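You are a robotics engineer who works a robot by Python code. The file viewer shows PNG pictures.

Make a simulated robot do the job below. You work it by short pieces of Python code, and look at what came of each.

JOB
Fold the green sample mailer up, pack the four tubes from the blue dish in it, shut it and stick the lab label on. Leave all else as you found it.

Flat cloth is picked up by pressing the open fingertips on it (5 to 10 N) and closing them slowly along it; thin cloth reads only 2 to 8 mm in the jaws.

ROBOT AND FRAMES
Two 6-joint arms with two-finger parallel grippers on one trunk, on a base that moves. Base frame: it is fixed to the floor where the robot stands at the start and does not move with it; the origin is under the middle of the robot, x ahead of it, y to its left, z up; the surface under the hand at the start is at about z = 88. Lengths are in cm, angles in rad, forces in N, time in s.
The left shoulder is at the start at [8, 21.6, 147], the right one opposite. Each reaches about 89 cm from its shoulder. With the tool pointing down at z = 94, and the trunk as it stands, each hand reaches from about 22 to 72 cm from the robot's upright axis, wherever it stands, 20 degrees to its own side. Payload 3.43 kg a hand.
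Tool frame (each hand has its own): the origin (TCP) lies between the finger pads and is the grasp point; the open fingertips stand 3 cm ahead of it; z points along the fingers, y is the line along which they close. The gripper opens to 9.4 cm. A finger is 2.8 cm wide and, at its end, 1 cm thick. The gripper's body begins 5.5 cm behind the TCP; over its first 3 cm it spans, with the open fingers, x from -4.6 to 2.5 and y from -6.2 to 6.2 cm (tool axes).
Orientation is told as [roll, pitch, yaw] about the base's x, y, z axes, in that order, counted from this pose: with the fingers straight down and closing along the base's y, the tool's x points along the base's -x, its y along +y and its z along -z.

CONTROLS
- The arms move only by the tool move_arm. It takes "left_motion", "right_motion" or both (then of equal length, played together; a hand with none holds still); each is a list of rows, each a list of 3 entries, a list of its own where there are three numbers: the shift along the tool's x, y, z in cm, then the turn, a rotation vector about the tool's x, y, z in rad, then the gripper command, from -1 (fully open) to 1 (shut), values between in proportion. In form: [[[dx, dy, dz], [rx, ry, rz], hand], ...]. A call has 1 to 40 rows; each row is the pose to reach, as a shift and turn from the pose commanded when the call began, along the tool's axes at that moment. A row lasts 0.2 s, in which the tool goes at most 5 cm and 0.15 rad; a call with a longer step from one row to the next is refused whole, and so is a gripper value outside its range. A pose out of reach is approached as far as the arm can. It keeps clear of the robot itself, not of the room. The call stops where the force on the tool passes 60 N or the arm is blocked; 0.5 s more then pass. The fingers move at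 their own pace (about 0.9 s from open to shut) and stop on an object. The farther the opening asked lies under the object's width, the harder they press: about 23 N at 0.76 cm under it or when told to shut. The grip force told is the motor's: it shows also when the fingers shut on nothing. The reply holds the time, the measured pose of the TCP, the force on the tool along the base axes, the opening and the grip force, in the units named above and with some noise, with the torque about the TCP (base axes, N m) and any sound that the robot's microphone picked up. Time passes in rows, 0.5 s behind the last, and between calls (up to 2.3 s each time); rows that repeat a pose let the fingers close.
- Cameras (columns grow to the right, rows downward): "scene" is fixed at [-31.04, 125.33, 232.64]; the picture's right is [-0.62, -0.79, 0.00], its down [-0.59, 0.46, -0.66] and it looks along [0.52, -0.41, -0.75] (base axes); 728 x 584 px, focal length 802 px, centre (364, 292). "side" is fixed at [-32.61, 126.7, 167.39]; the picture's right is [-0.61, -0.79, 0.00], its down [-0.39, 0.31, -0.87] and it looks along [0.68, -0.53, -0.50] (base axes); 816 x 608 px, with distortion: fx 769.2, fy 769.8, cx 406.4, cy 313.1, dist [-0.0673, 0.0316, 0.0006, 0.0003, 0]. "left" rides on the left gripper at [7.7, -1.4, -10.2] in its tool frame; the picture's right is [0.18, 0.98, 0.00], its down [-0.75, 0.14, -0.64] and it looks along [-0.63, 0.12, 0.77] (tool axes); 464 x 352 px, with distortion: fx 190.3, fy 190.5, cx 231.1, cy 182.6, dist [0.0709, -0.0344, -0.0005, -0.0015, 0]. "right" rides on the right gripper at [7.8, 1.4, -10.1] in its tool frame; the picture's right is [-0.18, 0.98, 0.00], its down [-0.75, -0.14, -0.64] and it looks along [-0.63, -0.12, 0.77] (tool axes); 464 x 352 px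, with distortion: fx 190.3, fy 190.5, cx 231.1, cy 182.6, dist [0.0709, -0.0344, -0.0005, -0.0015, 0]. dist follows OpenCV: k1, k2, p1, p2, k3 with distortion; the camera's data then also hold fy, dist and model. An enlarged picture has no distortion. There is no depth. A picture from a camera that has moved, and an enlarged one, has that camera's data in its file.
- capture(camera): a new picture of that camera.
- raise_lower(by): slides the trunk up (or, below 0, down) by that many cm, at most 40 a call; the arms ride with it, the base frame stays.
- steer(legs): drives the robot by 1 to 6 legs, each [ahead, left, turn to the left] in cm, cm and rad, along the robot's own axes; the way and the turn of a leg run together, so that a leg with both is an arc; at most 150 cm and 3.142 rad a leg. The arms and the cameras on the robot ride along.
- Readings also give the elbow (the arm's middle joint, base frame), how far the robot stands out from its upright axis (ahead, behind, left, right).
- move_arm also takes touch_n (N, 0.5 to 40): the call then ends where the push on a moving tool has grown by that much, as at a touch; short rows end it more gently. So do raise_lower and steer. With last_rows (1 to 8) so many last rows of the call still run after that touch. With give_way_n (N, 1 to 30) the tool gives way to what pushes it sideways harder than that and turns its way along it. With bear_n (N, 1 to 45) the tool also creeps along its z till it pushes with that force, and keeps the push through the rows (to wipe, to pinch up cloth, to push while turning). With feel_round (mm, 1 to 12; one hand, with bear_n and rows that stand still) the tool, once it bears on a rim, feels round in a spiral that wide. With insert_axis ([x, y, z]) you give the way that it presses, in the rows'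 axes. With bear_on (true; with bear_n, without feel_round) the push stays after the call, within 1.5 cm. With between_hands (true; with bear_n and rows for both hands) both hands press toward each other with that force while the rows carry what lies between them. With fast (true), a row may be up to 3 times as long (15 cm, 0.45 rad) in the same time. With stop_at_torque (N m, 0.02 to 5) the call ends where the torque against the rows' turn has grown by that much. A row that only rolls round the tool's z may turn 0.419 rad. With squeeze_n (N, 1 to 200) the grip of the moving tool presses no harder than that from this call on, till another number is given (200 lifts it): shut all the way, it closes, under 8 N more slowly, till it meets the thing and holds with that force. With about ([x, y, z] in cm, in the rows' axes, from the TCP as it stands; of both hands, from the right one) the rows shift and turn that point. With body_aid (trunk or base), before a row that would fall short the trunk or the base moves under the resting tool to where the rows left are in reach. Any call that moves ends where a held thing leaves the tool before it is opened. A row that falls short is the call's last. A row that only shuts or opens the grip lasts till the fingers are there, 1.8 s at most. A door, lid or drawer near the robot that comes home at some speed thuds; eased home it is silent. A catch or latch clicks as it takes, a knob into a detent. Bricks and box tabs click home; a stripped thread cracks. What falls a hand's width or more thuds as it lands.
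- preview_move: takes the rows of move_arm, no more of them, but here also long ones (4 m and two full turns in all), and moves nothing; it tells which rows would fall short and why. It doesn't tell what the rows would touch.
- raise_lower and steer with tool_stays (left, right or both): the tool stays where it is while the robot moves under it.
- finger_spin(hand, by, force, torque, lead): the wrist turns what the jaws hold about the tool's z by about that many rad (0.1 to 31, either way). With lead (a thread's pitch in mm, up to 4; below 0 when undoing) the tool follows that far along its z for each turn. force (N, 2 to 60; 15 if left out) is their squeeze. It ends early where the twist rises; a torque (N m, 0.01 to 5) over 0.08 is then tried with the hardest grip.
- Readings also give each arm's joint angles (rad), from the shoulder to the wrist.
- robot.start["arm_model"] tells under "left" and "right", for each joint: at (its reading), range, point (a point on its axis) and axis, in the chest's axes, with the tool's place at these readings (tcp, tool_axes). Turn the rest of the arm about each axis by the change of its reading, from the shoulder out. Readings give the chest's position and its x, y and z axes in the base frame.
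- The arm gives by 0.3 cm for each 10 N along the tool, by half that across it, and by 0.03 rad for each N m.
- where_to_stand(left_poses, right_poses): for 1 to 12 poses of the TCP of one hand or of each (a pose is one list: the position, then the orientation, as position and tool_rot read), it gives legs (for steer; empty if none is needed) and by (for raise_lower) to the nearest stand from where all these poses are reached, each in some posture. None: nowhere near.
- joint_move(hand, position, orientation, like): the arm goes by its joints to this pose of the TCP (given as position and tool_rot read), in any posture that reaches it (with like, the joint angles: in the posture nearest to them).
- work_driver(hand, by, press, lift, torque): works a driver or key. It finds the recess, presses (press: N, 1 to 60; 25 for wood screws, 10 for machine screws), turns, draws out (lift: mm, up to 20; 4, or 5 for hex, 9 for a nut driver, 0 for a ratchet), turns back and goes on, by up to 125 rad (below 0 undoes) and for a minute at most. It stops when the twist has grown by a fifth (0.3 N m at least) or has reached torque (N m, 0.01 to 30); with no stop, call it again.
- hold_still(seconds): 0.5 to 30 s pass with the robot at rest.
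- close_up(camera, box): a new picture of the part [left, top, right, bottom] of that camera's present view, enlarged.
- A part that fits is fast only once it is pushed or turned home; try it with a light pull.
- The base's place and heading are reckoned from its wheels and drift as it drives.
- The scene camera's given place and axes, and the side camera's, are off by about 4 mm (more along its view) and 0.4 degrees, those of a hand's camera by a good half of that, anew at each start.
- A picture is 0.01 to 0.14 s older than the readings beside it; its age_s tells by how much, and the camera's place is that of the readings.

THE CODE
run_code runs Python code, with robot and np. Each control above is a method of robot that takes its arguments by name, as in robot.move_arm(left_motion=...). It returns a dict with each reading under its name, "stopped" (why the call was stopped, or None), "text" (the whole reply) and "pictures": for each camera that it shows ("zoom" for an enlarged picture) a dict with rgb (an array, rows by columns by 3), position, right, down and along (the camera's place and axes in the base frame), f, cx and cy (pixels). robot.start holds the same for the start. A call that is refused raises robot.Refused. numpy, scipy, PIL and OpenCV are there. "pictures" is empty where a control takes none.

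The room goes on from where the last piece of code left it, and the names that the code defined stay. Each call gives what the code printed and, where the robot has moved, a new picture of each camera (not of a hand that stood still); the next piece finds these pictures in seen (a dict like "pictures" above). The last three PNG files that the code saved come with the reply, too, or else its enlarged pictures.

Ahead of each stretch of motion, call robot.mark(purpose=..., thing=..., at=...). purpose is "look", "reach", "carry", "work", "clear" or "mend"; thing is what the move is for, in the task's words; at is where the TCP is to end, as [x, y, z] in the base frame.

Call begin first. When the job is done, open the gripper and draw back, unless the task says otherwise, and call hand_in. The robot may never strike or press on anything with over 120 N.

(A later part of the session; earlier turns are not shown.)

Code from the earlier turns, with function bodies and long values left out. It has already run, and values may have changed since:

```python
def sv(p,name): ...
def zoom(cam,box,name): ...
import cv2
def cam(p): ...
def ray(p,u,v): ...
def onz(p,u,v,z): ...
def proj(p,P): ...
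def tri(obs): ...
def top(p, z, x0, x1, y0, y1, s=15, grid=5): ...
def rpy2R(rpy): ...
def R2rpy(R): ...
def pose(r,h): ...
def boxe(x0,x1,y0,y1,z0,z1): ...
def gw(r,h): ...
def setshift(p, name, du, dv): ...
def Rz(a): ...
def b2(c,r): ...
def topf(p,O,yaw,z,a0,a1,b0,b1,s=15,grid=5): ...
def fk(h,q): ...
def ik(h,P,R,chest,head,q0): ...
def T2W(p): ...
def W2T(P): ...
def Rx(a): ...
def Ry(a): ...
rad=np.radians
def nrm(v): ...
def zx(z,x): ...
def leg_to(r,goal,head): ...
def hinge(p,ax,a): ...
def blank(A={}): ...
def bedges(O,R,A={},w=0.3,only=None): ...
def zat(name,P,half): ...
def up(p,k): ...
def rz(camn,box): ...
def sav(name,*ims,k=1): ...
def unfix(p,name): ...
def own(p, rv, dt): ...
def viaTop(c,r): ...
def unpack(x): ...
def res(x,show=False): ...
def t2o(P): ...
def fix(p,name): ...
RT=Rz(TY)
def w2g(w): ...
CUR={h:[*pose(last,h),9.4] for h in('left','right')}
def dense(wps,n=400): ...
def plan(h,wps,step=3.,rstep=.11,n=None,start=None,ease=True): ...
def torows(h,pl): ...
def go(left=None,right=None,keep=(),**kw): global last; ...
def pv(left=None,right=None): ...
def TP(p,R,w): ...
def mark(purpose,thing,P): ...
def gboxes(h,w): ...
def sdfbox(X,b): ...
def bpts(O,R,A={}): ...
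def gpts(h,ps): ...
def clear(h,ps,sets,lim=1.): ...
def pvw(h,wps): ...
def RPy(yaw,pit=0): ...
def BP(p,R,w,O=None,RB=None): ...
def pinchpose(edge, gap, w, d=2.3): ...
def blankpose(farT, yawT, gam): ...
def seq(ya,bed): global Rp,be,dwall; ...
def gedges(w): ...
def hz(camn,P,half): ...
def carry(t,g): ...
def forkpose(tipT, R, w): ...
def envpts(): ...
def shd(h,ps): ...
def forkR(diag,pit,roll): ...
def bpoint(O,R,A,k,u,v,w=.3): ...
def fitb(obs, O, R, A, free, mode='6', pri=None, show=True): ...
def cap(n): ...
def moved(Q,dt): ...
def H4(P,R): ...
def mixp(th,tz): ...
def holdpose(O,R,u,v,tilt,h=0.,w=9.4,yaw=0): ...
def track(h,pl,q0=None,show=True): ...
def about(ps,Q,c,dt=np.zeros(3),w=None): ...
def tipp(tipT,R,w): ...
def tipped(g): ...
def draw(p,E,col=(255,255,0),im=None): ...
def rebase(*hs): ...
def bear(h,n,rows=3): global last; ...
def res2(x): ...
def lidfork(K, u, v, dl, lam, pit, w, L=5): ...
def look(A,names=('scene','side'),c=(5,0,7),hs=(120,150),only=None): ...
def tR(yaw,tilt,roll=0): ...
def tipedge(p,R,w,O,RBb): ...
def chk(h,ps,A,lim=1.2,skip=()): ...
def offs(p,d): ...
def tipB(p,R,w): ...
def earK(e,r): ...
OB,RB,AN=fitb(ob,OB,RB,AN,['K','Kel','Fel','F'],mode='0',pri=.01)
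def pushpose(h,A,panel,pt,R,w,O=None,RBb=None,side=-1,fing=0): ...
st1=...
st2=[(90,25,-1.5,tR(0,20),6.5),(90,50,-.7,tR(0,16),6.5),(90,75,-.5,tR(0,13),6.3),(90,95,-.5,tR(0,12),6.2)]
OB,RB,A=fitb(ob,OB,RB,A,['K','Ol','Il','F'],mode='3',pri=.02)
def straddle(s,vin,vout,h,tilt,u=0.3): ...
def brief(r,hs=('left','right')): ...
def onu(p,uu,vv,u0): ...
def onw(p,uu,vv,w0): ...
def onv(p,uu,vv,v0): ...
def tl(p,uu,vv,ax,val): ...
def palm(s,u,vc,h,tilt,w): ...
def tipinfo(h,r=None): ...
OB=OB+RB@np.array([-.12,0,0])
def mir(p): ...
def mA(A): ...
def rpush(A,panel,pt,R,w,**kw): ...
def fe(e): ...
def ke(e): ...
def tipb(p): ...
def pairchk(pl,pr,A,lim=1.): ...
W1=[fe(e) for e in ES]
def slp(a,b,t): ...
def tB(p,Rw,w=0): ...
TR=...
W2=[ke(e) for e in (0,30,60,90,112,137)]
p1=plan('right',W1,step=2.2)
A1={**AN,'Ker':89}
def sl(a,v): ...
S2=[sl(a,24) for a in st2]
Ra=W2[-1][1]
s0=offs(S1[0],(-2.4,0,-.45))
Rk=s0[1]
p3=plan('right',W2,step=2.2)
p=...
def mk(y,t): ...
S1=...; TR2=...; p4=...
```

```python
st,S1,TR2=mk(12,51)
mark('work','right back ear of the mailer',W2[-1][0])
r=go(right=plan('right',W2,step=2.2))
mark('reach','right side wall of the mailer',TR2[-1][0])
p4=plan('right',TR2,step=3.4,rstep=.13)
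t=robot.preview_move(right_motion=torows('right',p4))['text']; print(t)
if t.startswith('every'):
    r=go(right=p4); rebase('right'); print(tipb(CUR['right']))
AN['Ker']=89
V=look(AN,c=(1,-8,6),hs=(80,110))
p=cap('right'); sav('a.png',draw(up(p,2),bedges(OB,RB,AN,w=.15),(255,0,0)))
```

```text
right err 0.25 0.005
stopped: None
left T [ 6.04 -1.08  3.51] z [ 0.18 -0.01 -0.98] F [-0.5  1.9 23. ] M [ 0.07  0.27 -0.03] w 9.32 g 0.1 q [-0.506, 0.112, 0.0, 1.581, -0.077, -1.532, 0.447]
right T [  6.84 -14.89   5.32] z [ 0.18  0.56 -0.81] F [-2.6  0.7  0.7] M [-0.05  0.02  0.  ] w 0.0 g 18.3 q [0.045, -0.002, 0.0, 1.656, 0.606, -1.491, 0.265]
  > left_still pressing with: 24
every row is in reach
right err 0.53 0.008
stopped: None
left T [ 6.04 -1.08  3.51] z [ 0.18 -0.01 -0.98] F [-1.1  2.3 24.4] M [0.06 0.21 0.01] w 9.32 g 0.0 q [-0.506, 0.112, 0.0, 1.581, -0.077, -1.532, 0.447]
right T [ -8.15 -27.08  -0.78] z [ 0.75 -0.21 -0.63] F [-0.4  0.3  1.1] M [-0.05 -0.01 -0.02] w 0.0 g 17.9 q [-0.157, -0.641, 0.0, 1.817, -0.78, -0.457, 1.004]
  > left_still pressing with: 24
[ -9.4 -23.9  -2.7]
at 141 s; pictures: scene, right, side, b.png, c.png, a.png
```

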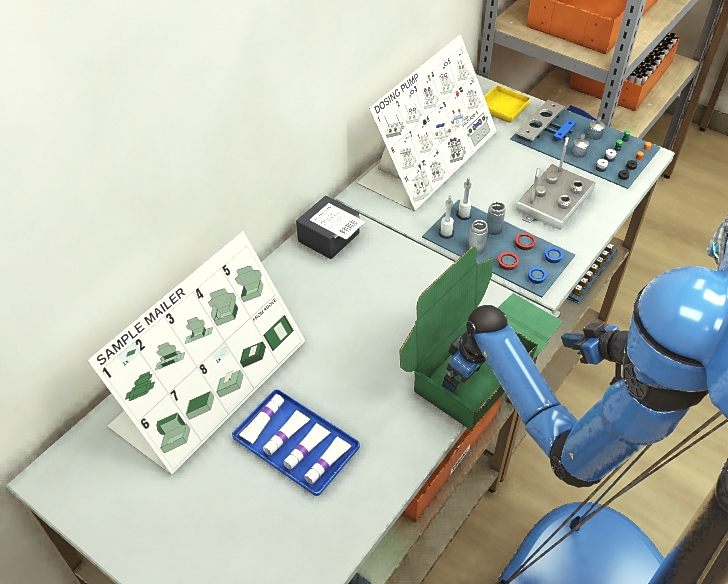

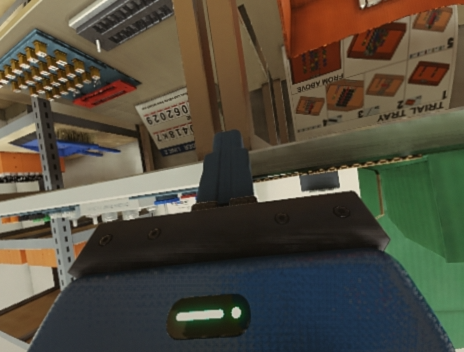

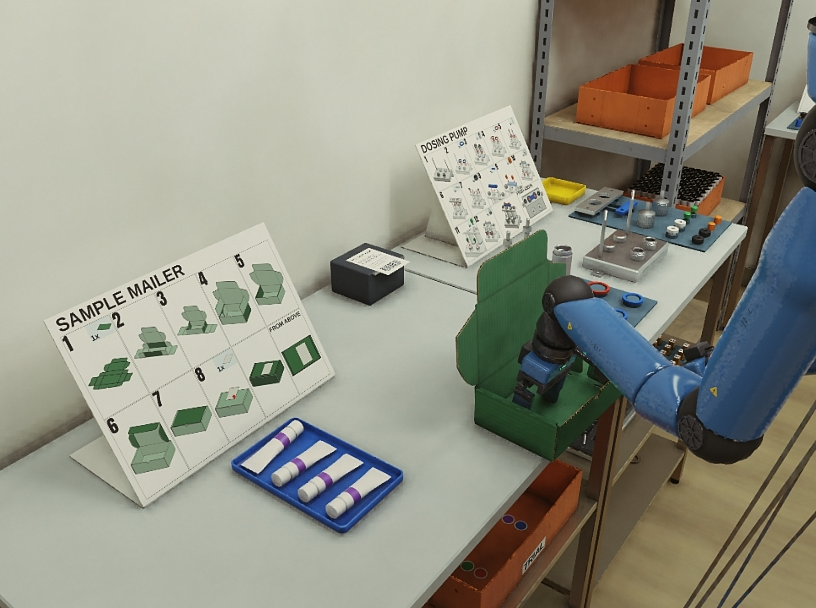

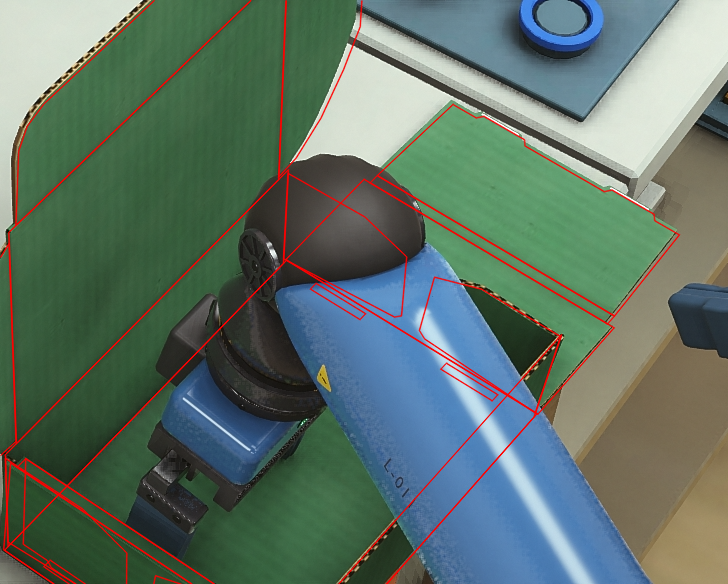

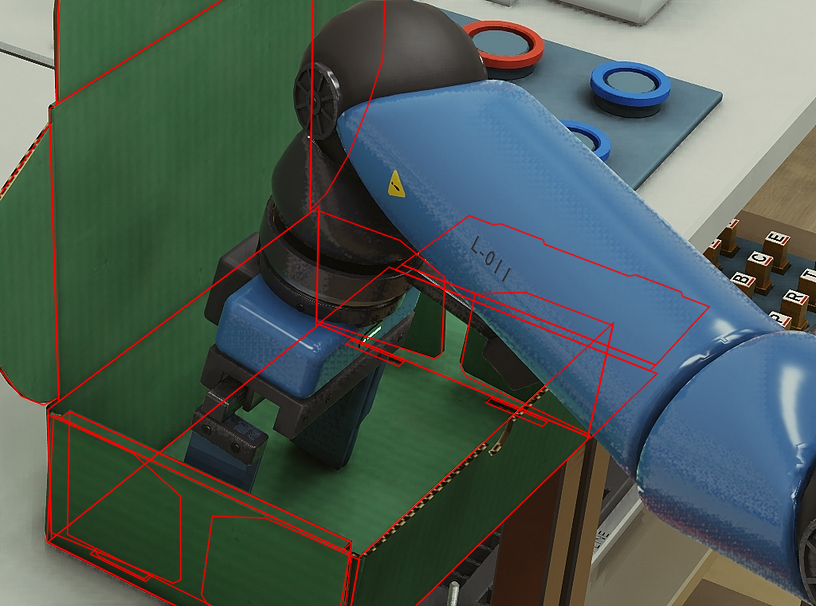

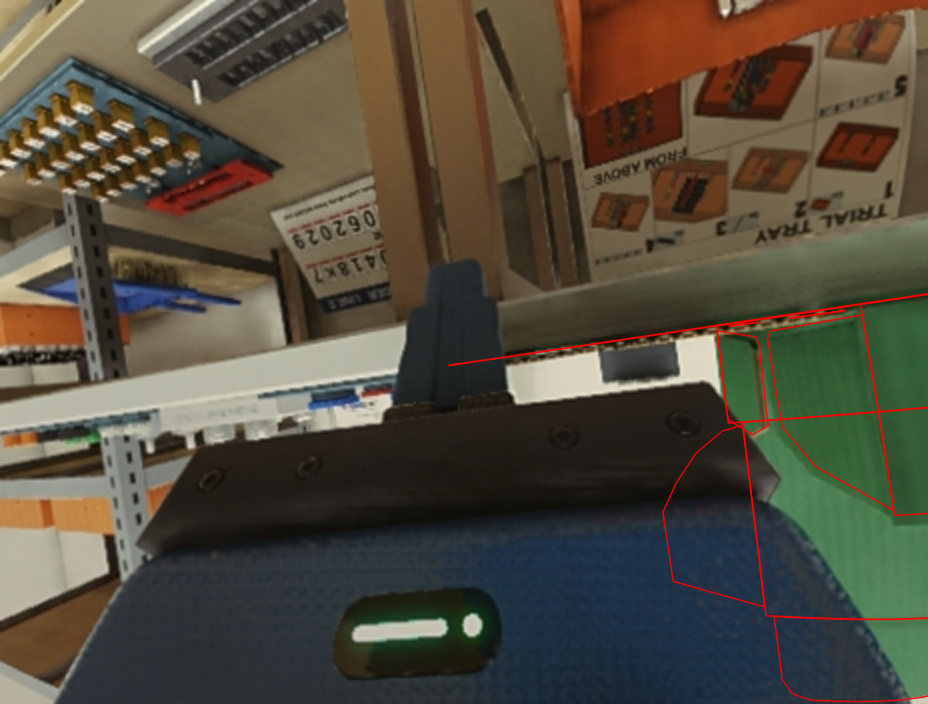

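```python
p5=plan('right',S1+S2,step=2.2,rstep=.1)
t=robot.preview_move(right_motion=torows('right',p5))['text']; print(len(p5),t)
mark('work','right side wall of the mailer',S2[-1][0])
if t.startswith('every'):
    r=go(right=p5); rebase('right'); print(tipb(CUR['right']))
AN.update(Or=90,Ir=95)
V=look(AN,c=(1,-8,6),hs=(80,110))
p=cap('right'); sav('a.png',draw(up(p,2),bedges(OB,RB,AN,w=.15),(255,0,0)))
```

```text
17 every row is in reach
right err 0.43 0.005
stopped: None
left T [ 6.33 -1.21  3.61] z [ 0.18 -0.01 -0.98] F [ 1.2  0.1 25.5] M [0.17 0.09 0.4 ] w 9.32 g 0.0 q [-0.508, 0.115, 0.0, 1.576, -0.08, -1.531, 0.464]
right T [  4.68 -14.35  10.87] z [ 0.21 -0.02 -0.98] F [0.7 0.4 0.3] M [ 0.05 -0.05 -0.06] w 6.26 g 0.2 q [-0.314, -0.005, 0.0, 1.948, -0.077, -1.745, 0.344]
  > left_still pressing with: 24
[ 0.9 -9.9  7.9]
at 145 s; pictures: scene, right, side, b.png, c.png, a.png
```

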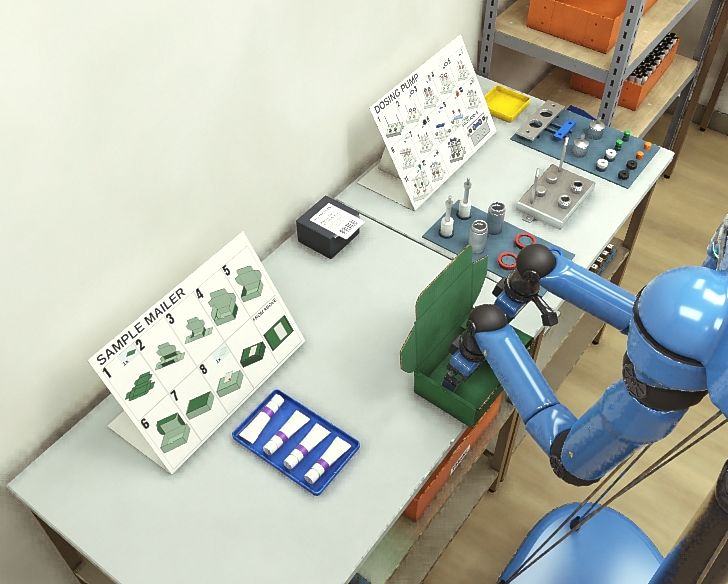

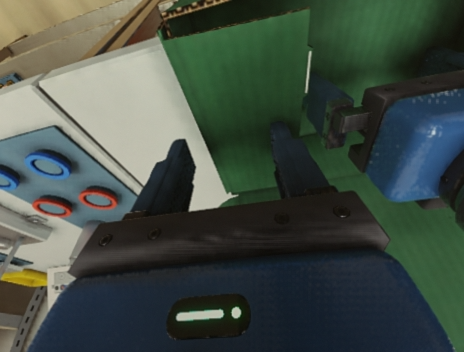

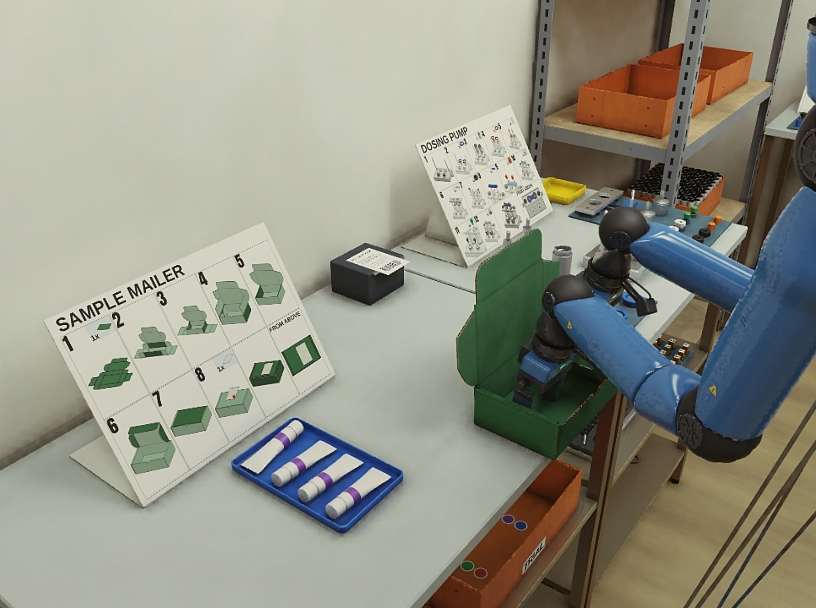

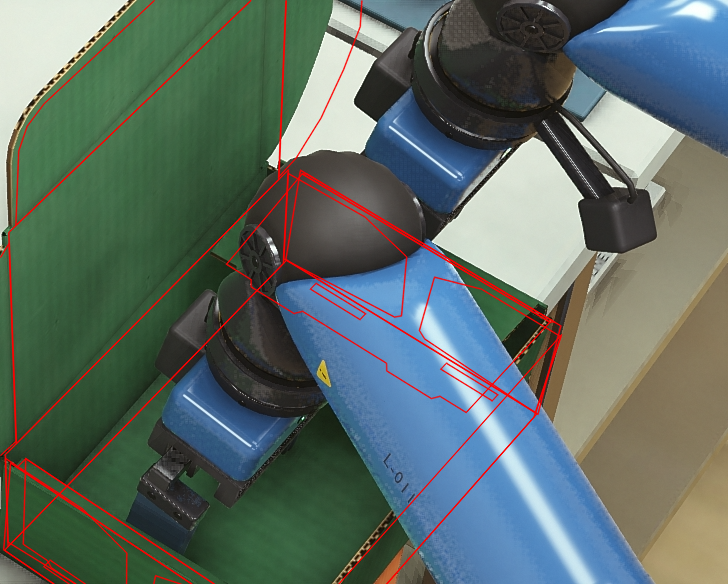

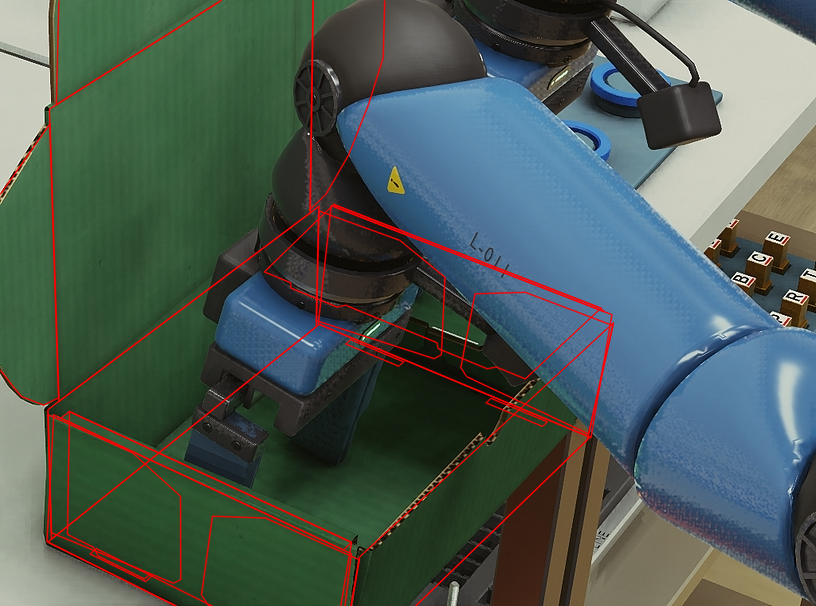

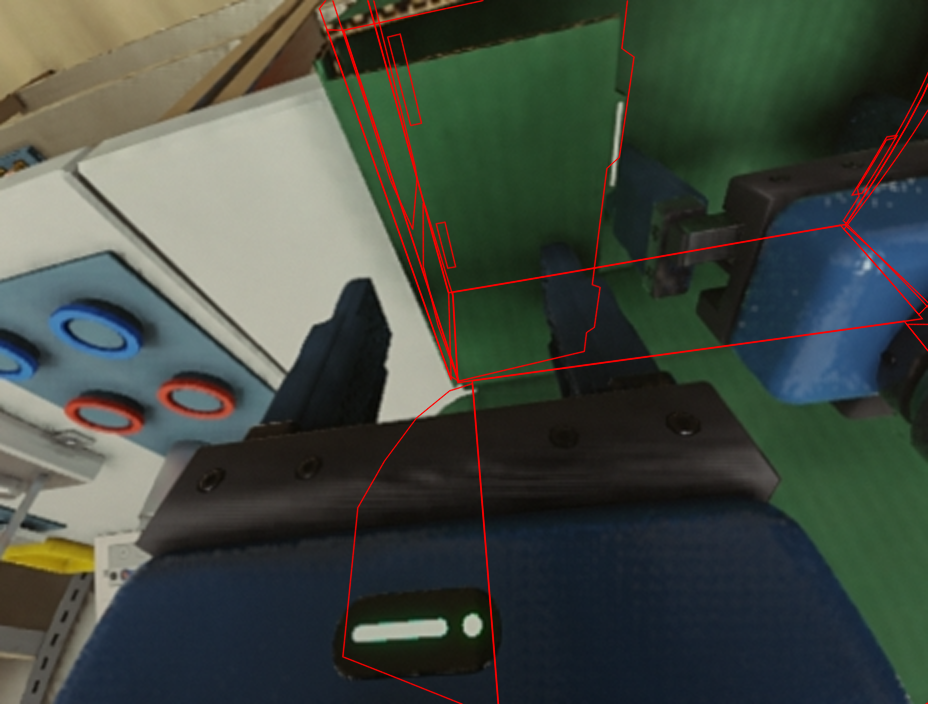

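```python
Vs=zat('scene',OB+RB@np.array([3,-2,12.]),125); sav('b.png',up(Vs,1.5)); Vs=up(Vs,1.5)
Vd=zat('side',OB+RB@np.array([3,0,13.]),160); Vd=up(Vd,1.5); sav('c.png',Vd)
Vr=up(cap('right'),2); Vl=up(cap('left'),2); sav('a.png',np.vstack([cv2.convertScaleAbs(Vr['rgb'],alpha=1.4)[:450],cv2.convertScaleAbs(Vl['rgb'],alpha=1.4)[:550]]))
```

```text
at 145 s; pictures: b.png, c.png, a.png
```

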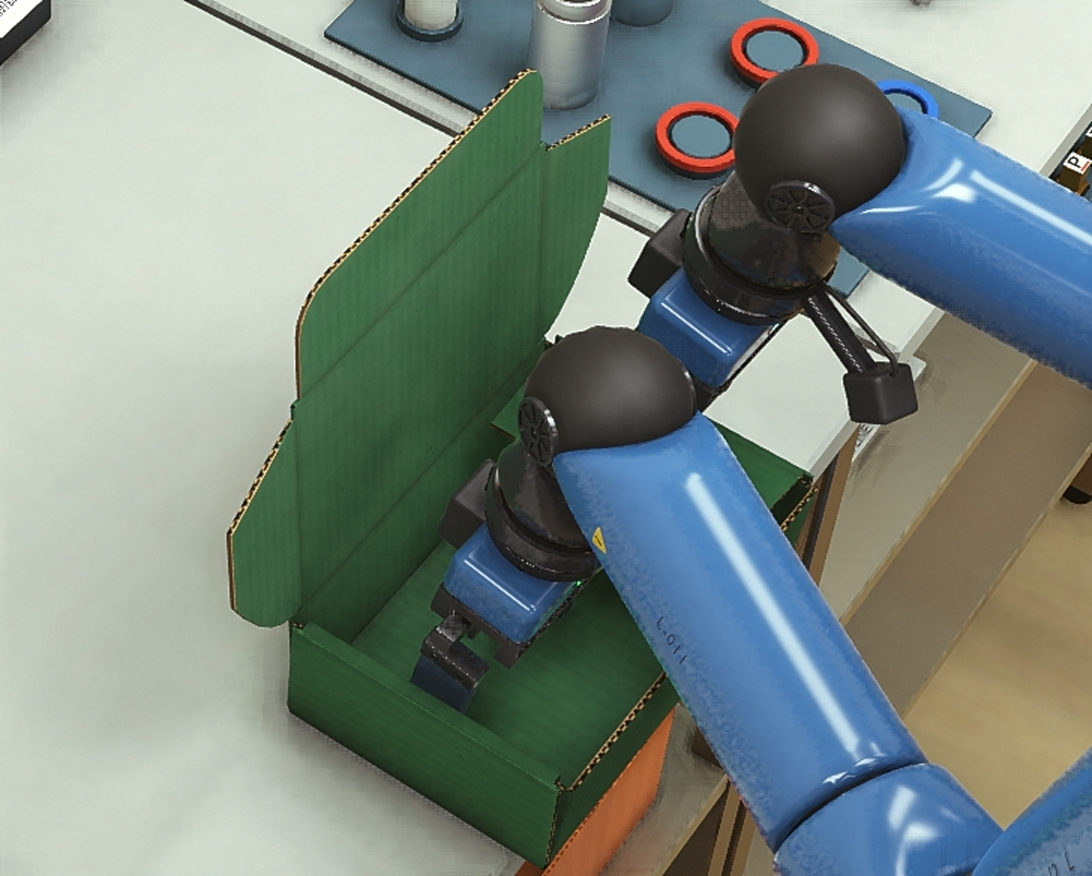

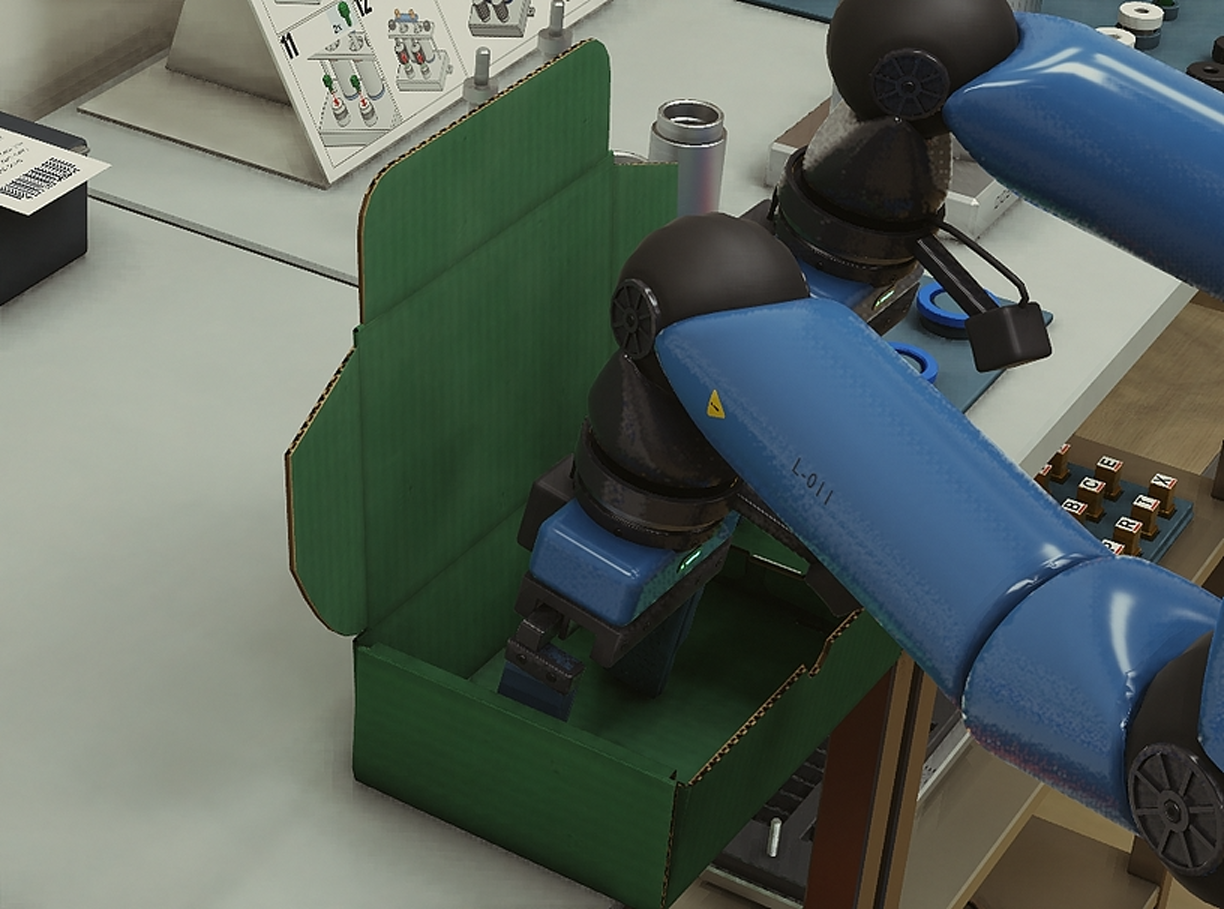

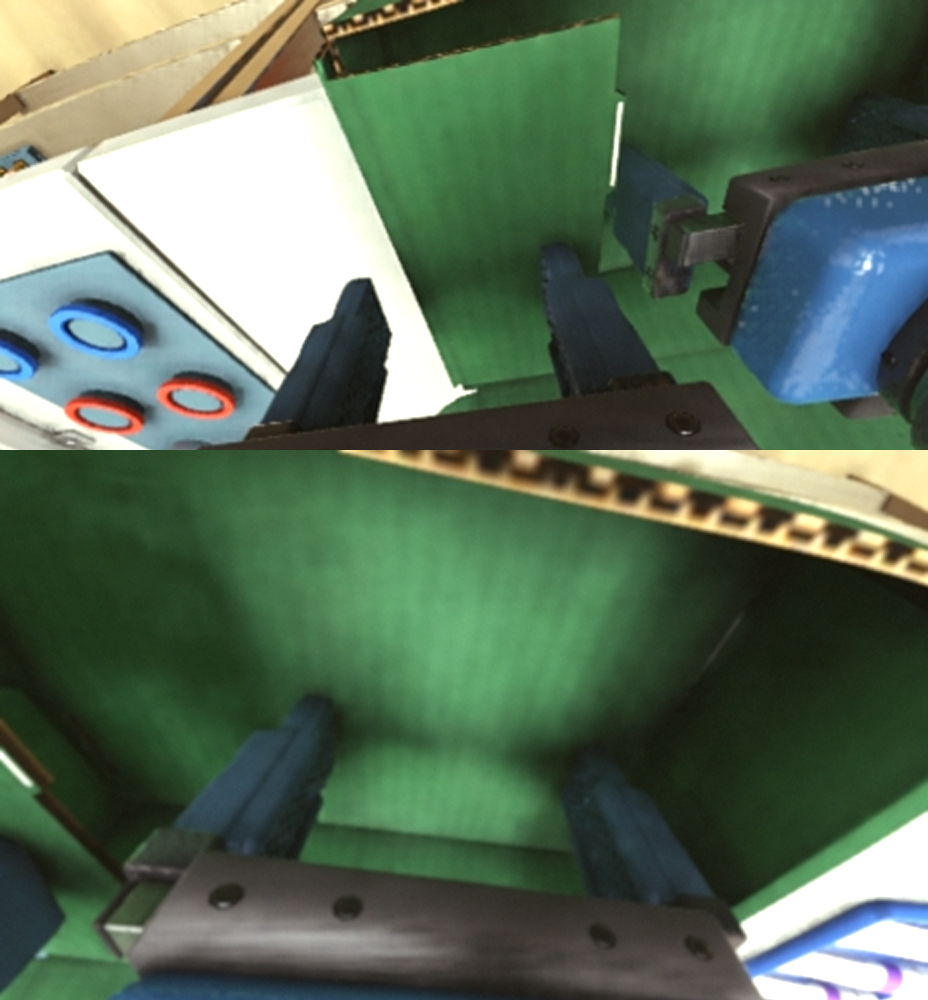

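```python
obs=[(Vs,'Ol',(7.5,11.6,0),(290,708)),(Vs,'Ol',(-7.5,11.6,0),(546,866)),(Vs,'Ol',(-7.5,18.6,0.1),(556,782)),(Vs,'Dl',(26.06,16.3,.15),(230,532)),(Vs,'Dr',(26.06,-16.3,.15),(608,117)),(Vs,'L',(28.8,10.5,.15),(294,406)),(Vs,'Or',(-7.5,-18.6,.15),(808,477)),(Vs,'Ir',(6.85,-25.9,.1),(493,425)),
(Vd,'Ol',(7.5,11.6,0),(355,778)),(Vd,'Ol',(-7.5,18.6,.1),(678,782)),(Vd,'Dl',(26.06,16.3,.15),(289,455)),(Vd,'Dr',(26.06,-16.3,.15),(677,164)),(Vd,'L',(28.8,10.5,.15),(356,330)),
(Vr,'Ir',(-6.85,-25.9,0),(617,15)),(Vr,'Or',(-7.5,-18.6,0),(316,62)),(Vr,'Ir',(-7.12,-19.25,0),(338,77)),(Vr,'Or',(7.5,-18.6,0),(452,385))]
O6,R6,A6=fitb(obs,OB,RB,AN,['K',('Dl','Dr'),'Or','Ir'],'6')
O3,R3,A3=fitb(obs,OB,RB,AN,['K',('Dl','Dr'),'Or','Ir'],'3')
sav('a.png',draw(Vr,bedges(O3,R3,A3,w=.15),(255,0,0))); sav('b.png',draw(Vs,bedges(O3,R3,A3,w=.15),(255,0,0)))
```

```text
res [0.13 0.21 0.42 0.19 0.41 0.05 0.33 0.04 0.03 0.04 0.21 0.16 0.09 0.09
 0.09 0.28 0.21]
O [ 5.56 -4.97 -0.1 ] rpy [-0.2  0.1 -1.6] {'K': 85.2, 'L': -0.4, 'F': 87.5, 'Dl': 3.7, 'Dr': 3.7, 'T': 3.0, 'Kel': 90.0, 'Ker': 89.0, 'Fel': 90.0, 'Ol': 90.0, 'Il': 180.0, 'Fer': 89.0, 'Or': 92.4, 'Ir': 88.7}
res [0.15 0.25 0.46 0.19 0.36 0.06 0.33 0.05 0.03 0.   0.24 0.12 0.02 0.06
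 0.1  0.28 0.26]
O [ 5.53 -4.82  0.  ] rpy [ 0.   0.  -1.4] {'K': 85.1, 'L': -0.4, 'F': 87.5, 'Dl': 3.8, 'Dr': 3.8, 'T': 3.0, 'Kel': 90.0, 'Ker': 89.0, 'Fel': 90.0, 'Ol': 90.0, 'Il': 180.0, 'Fer': 89.0, 'Or': 91.6, 'Ir': 89.9}
at 145 s; pictures: a.png, b.png
```

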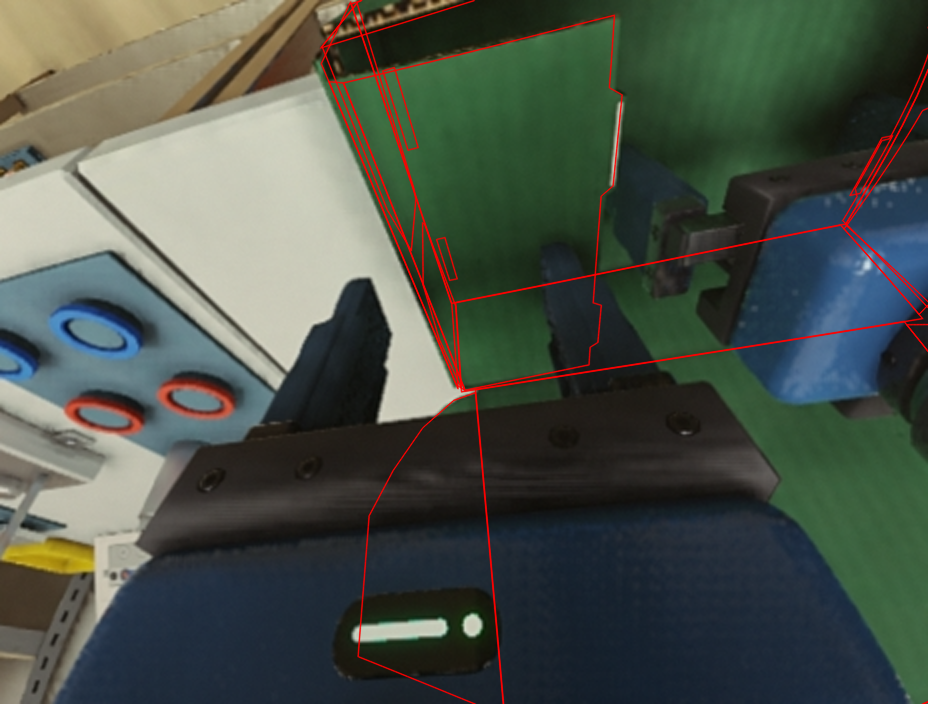

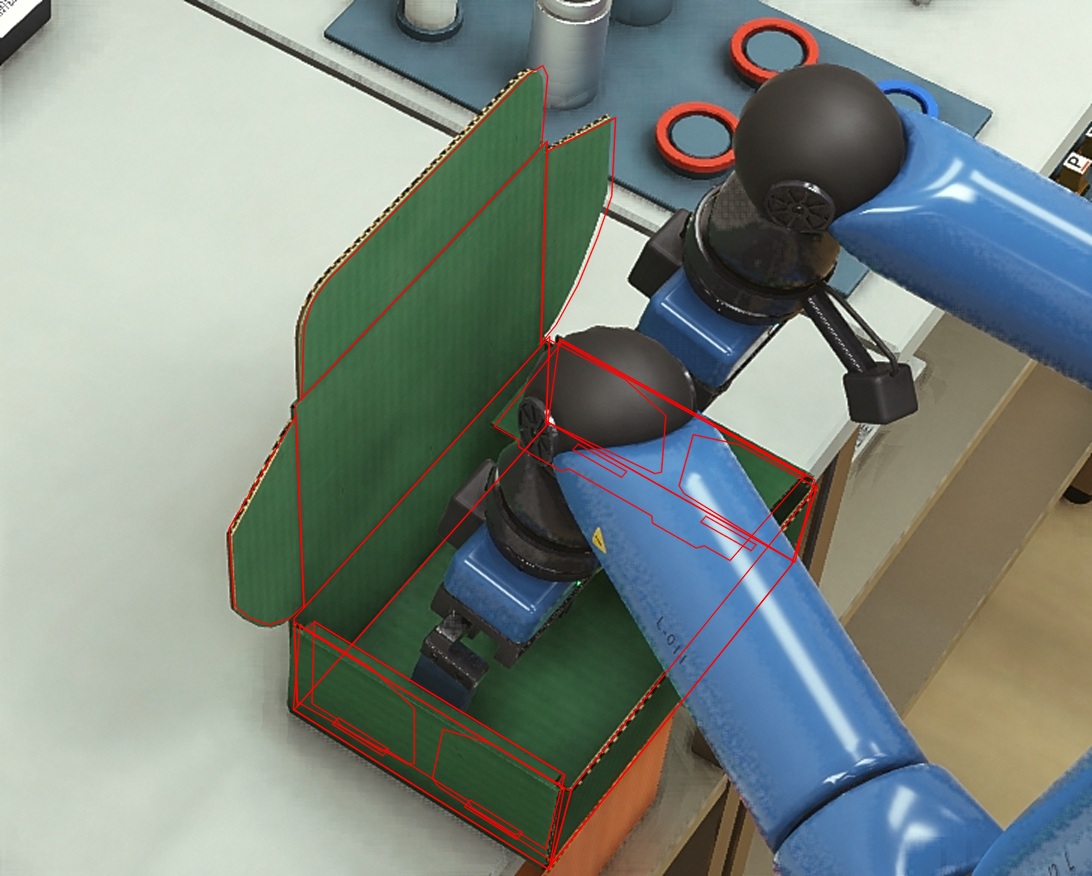

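```python
OB=T2W([5.58,-4.72,0]); RB=RT@Rz(rad(-1.5)); AN.update(K=85.1,Dl=4,Dr=4)
def strad2(vin,vout,h,tilt,u): return palm(-1,u,(vin+vout)/2,h,tilt,vout-vin)
SQ=[(6.9,12.55,5,13,-.3),(7.8,12.35,3.5,17,.8),(9.2,12.25,2.5,24,2.2),(10.2,12.2,1.9,31,3.2),(10.55,12.05,1.5,35,3.7)]
W6=[strad2(*a) for a in SQ]
for p,I in zip(W6,(122,142,162,174,180)): print(chk('right',p,{**AN,'Ir':I},1.2))
p6=plan('right',W6,step=1.6,rstep=.08); pend=palm(-1,3.7,11.3,1.4,35,0)
print(len(p6),robot.preview_move(right_motion=torows('right',p6+[pend]))['text'])
```

```text
['Ker/tipM:1.0', 'Fer/tipM:1.0', 'Or/tipM:0.8', 'Sr/tipM:0.8', 'Ir/tipP:0.1']
['Ker/tipM:0.8', 'Fer/tipM:1.1', 'Or/finM:0.6', 'Sr/finM:0.6', 'Ir/tipP:0.1']
['Ker/finM:0.7', 'Or/finM:0.5', 'Sr/finM:0.5', 'Ir/tipP:0.2']
['Ker/finM:0.6', 'Or/finM:0.4', 'Sr/finM:0.5', 'Ir/tipP:0.1']
['F/cam:1.1', 'Ker/finM:0.5', 'Or/finM:0.3', 'Sr/finP:0.2', 'Ir/tipP:0.2']
9 every row is in reach
at 145 s; pictures: scene, side
```

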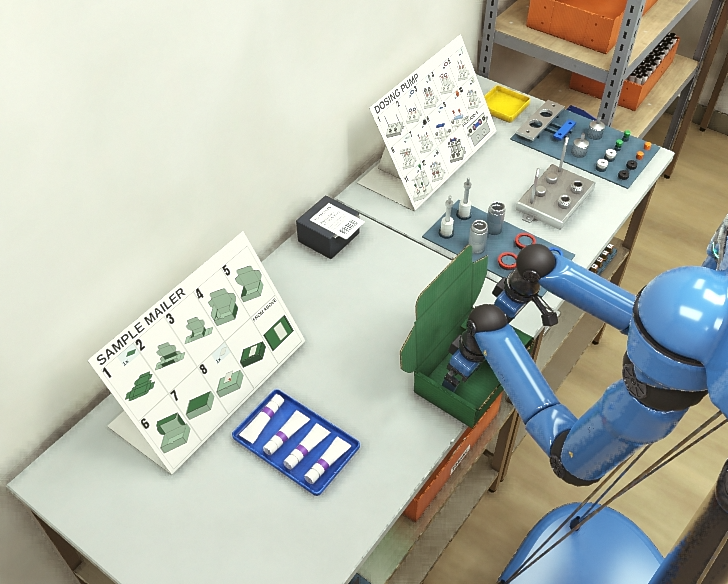

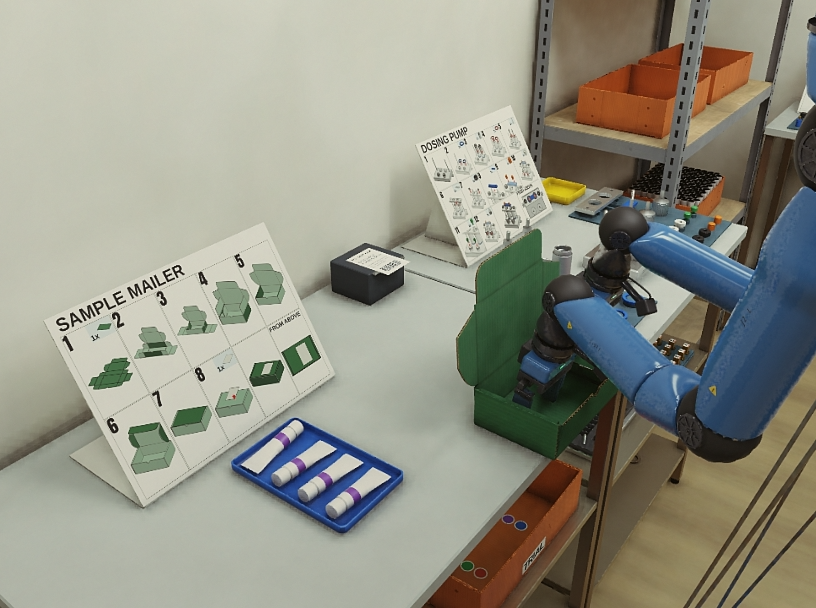

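```python
mark('work','right inner panel of the mailer (tabs into slots)',pend[0])
r=go(right=p6+[(p6[-1][0],p6[-1][1],0)],squeeze_n=16); rebase('right'); print(tipinfo('right'))
AN['Ir']=180
z=up(hz('right',OB+RB@np.array([-5,-11.1,5.]),120),2); sav('c.png',cv2.convertScaleAbs(z['rgb'],alpha=1.6))
zr=up(hz('left',OB+RB@np.array([2.7,-10.9,.4]),20),2); sav('a.png',cv2.convertScaleAbs(zr['rgb'],alpha=3.0))
```

```text
right err 0.63 0.031
stopped: None
left T [ 6.33 -1.2   3.52] z [ 0.19 -0.01 -0.98] F [ 4.3 -2.2 23.8] M [0.22 0.03 0.23] w 9.33 g 0.0 q [-0.511, 0.117, 0.0, 1.571, -0.084, -1.522, 0.461]
right T [  7.99 -15.72   5.07] z [ 0.57  0.01 -0.82] F [-8.7 12.9 10.3] M [0.68 0.16 0.15] w 2.21 g 12.2 q [-0.29, -0.154, 0.0, 1.812, -0.166, -1.07, 0.344]
  > left_still pressing with: 24
[  3.32 -10.83   1.84]
at 148 s; pictures: scene, right, side, c.png, a.png
```

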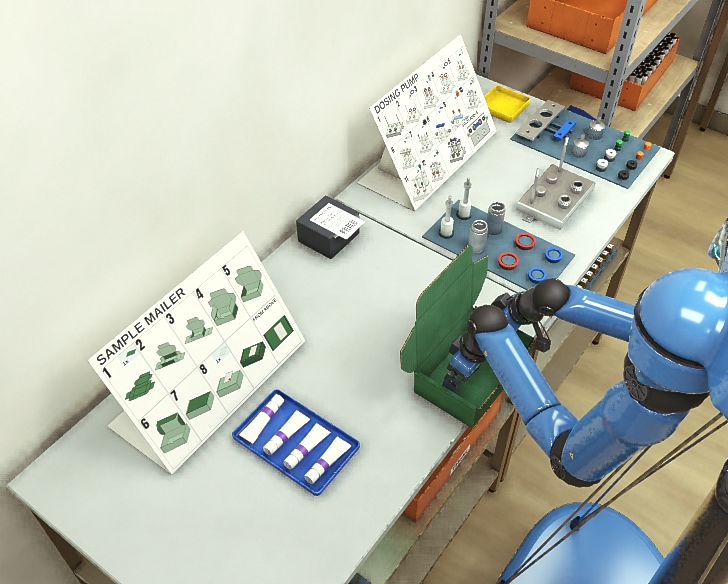

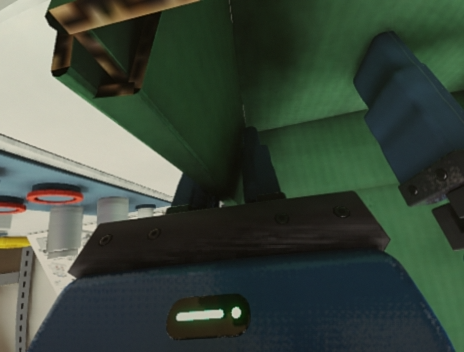

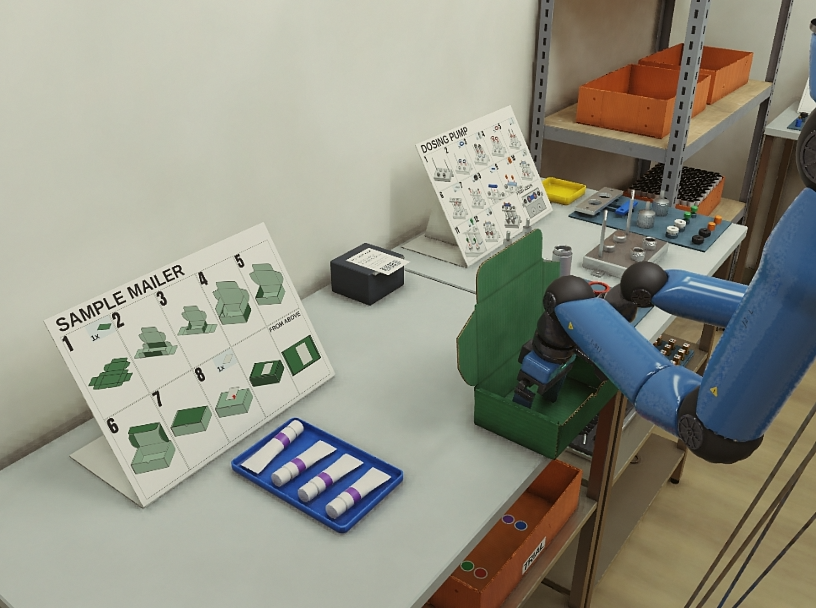

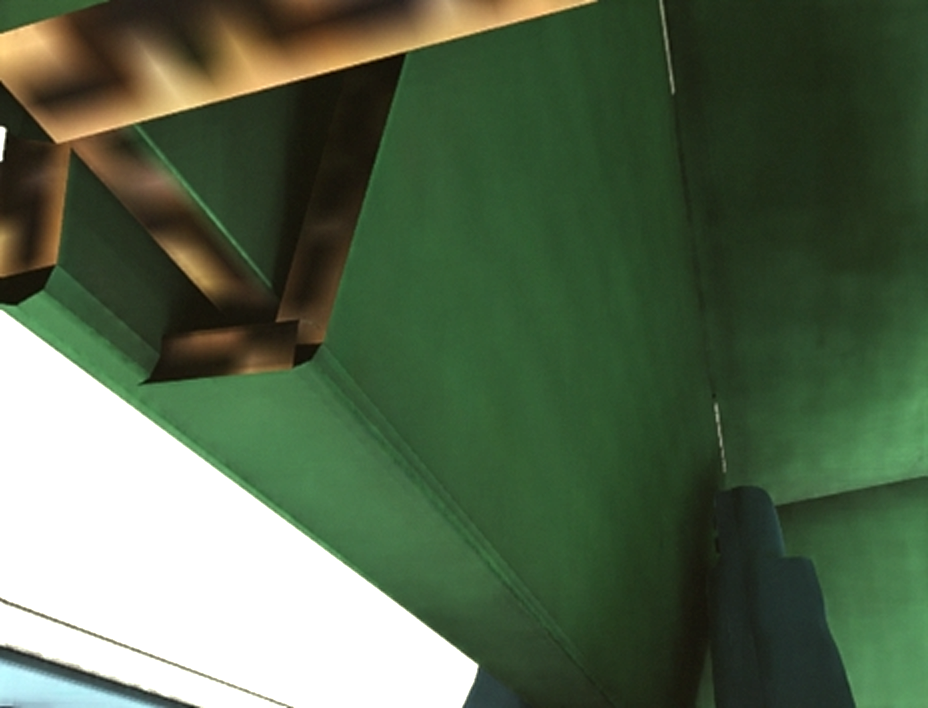

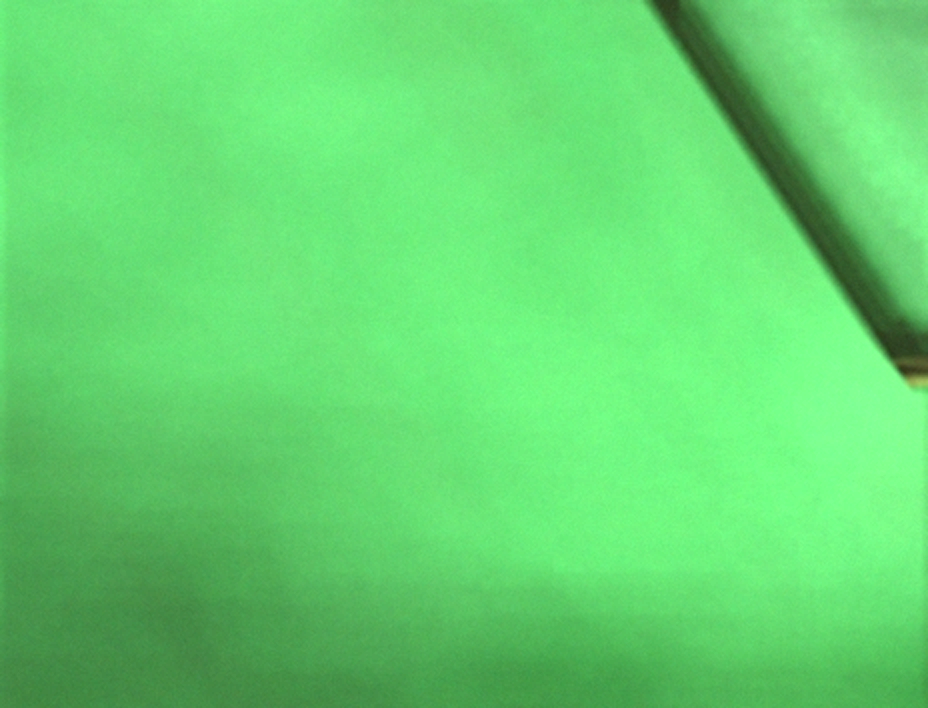

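```python
for nm,px in dict(in_top_inner=(324,343),in_low_inner=(405,57),S_under_in=(298,321),S_under_out=(163,333),S_top_in=(294,366),S_top_out=(143,384),O_top_in=(55,265)).items():
    print(nm,np.round(onu(z,*px,-7.12 if nm[0]!='O' else -7.5),2))
print([onw(z,*px,.45) for px in [(662,0),(673,93),(716,403),(724,470)]])
p1=offs(tuple(CUR['right']),(-.25,0,.55)); p1=(p1[0],p1[1],0)
r=go(right=[p1,p1,p1],squeeze_n=200); rebase('right'); print(tipinfo('right'))
z=up(hz('right',OB+RB@np.array([-5,-11.1,5.]),120),2); sav('c.png',cv2.convertScaleAbs(z['rgb'],alpha=1.6))
zr=up(hz('left',OB+RB@np.array([2.7,-10.6,.4]),32),2); sav('a.png',cv2.convertScaleAbs(zr['rgb'],alpha=2.0))
```

```text
in_top_inner [ -7.12 -10.86   7.26]
in_low_inner [ -7.12 -10.51   6.01]
S_under_in [ -7.12 -10.96   7.14]
S_under_out [ -7.12 -11.49   7.05]
S_top_in [ -7.12 -10.98   7.32]
S_top_out [ -7.12 -11.56   7.25]
O_top_in [ -7.5  -11.53   7.11]
[array([-3.58, -9.28,  0.45]), array([-2.66, -9.29,  0.45]), array([ 2.92, -9.27,  0.45]), array([ 5.18, -9.29,  0.45])]
right err 0.56 0.018
stopped: None
left T [ 6.35 -1.2   3.52] z [ 0.18 -0.01 -0.98] F [ 2.8 -2.2 24.1] M [0.2  0.09 0.28] w 9.33 g 0.0 q [-0.51, 0.115, 0.0, 1.576, -0.08, -1.527, 0.461]
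right T [  8.11 -15.97   5.28] z [ 0.57 -0.01 -0.82] F [-3.3  7.9  3.1] M [ 0.31  0.18 -0.06] w 1.48 g 19.9 q [-0.293, -0.157, 0.0, 1.82, -0.183, -1.082, 0.349]
  > left_mean force: [2.55, -0.64, 24.79]
  > left_still pressing with: 24
  > right_mean force: [-4.69, 6.23, 2.06]
[  3.44 -11.14   2.05]
at 149 s; pictures: scene, right, side, c.png, a.png
```

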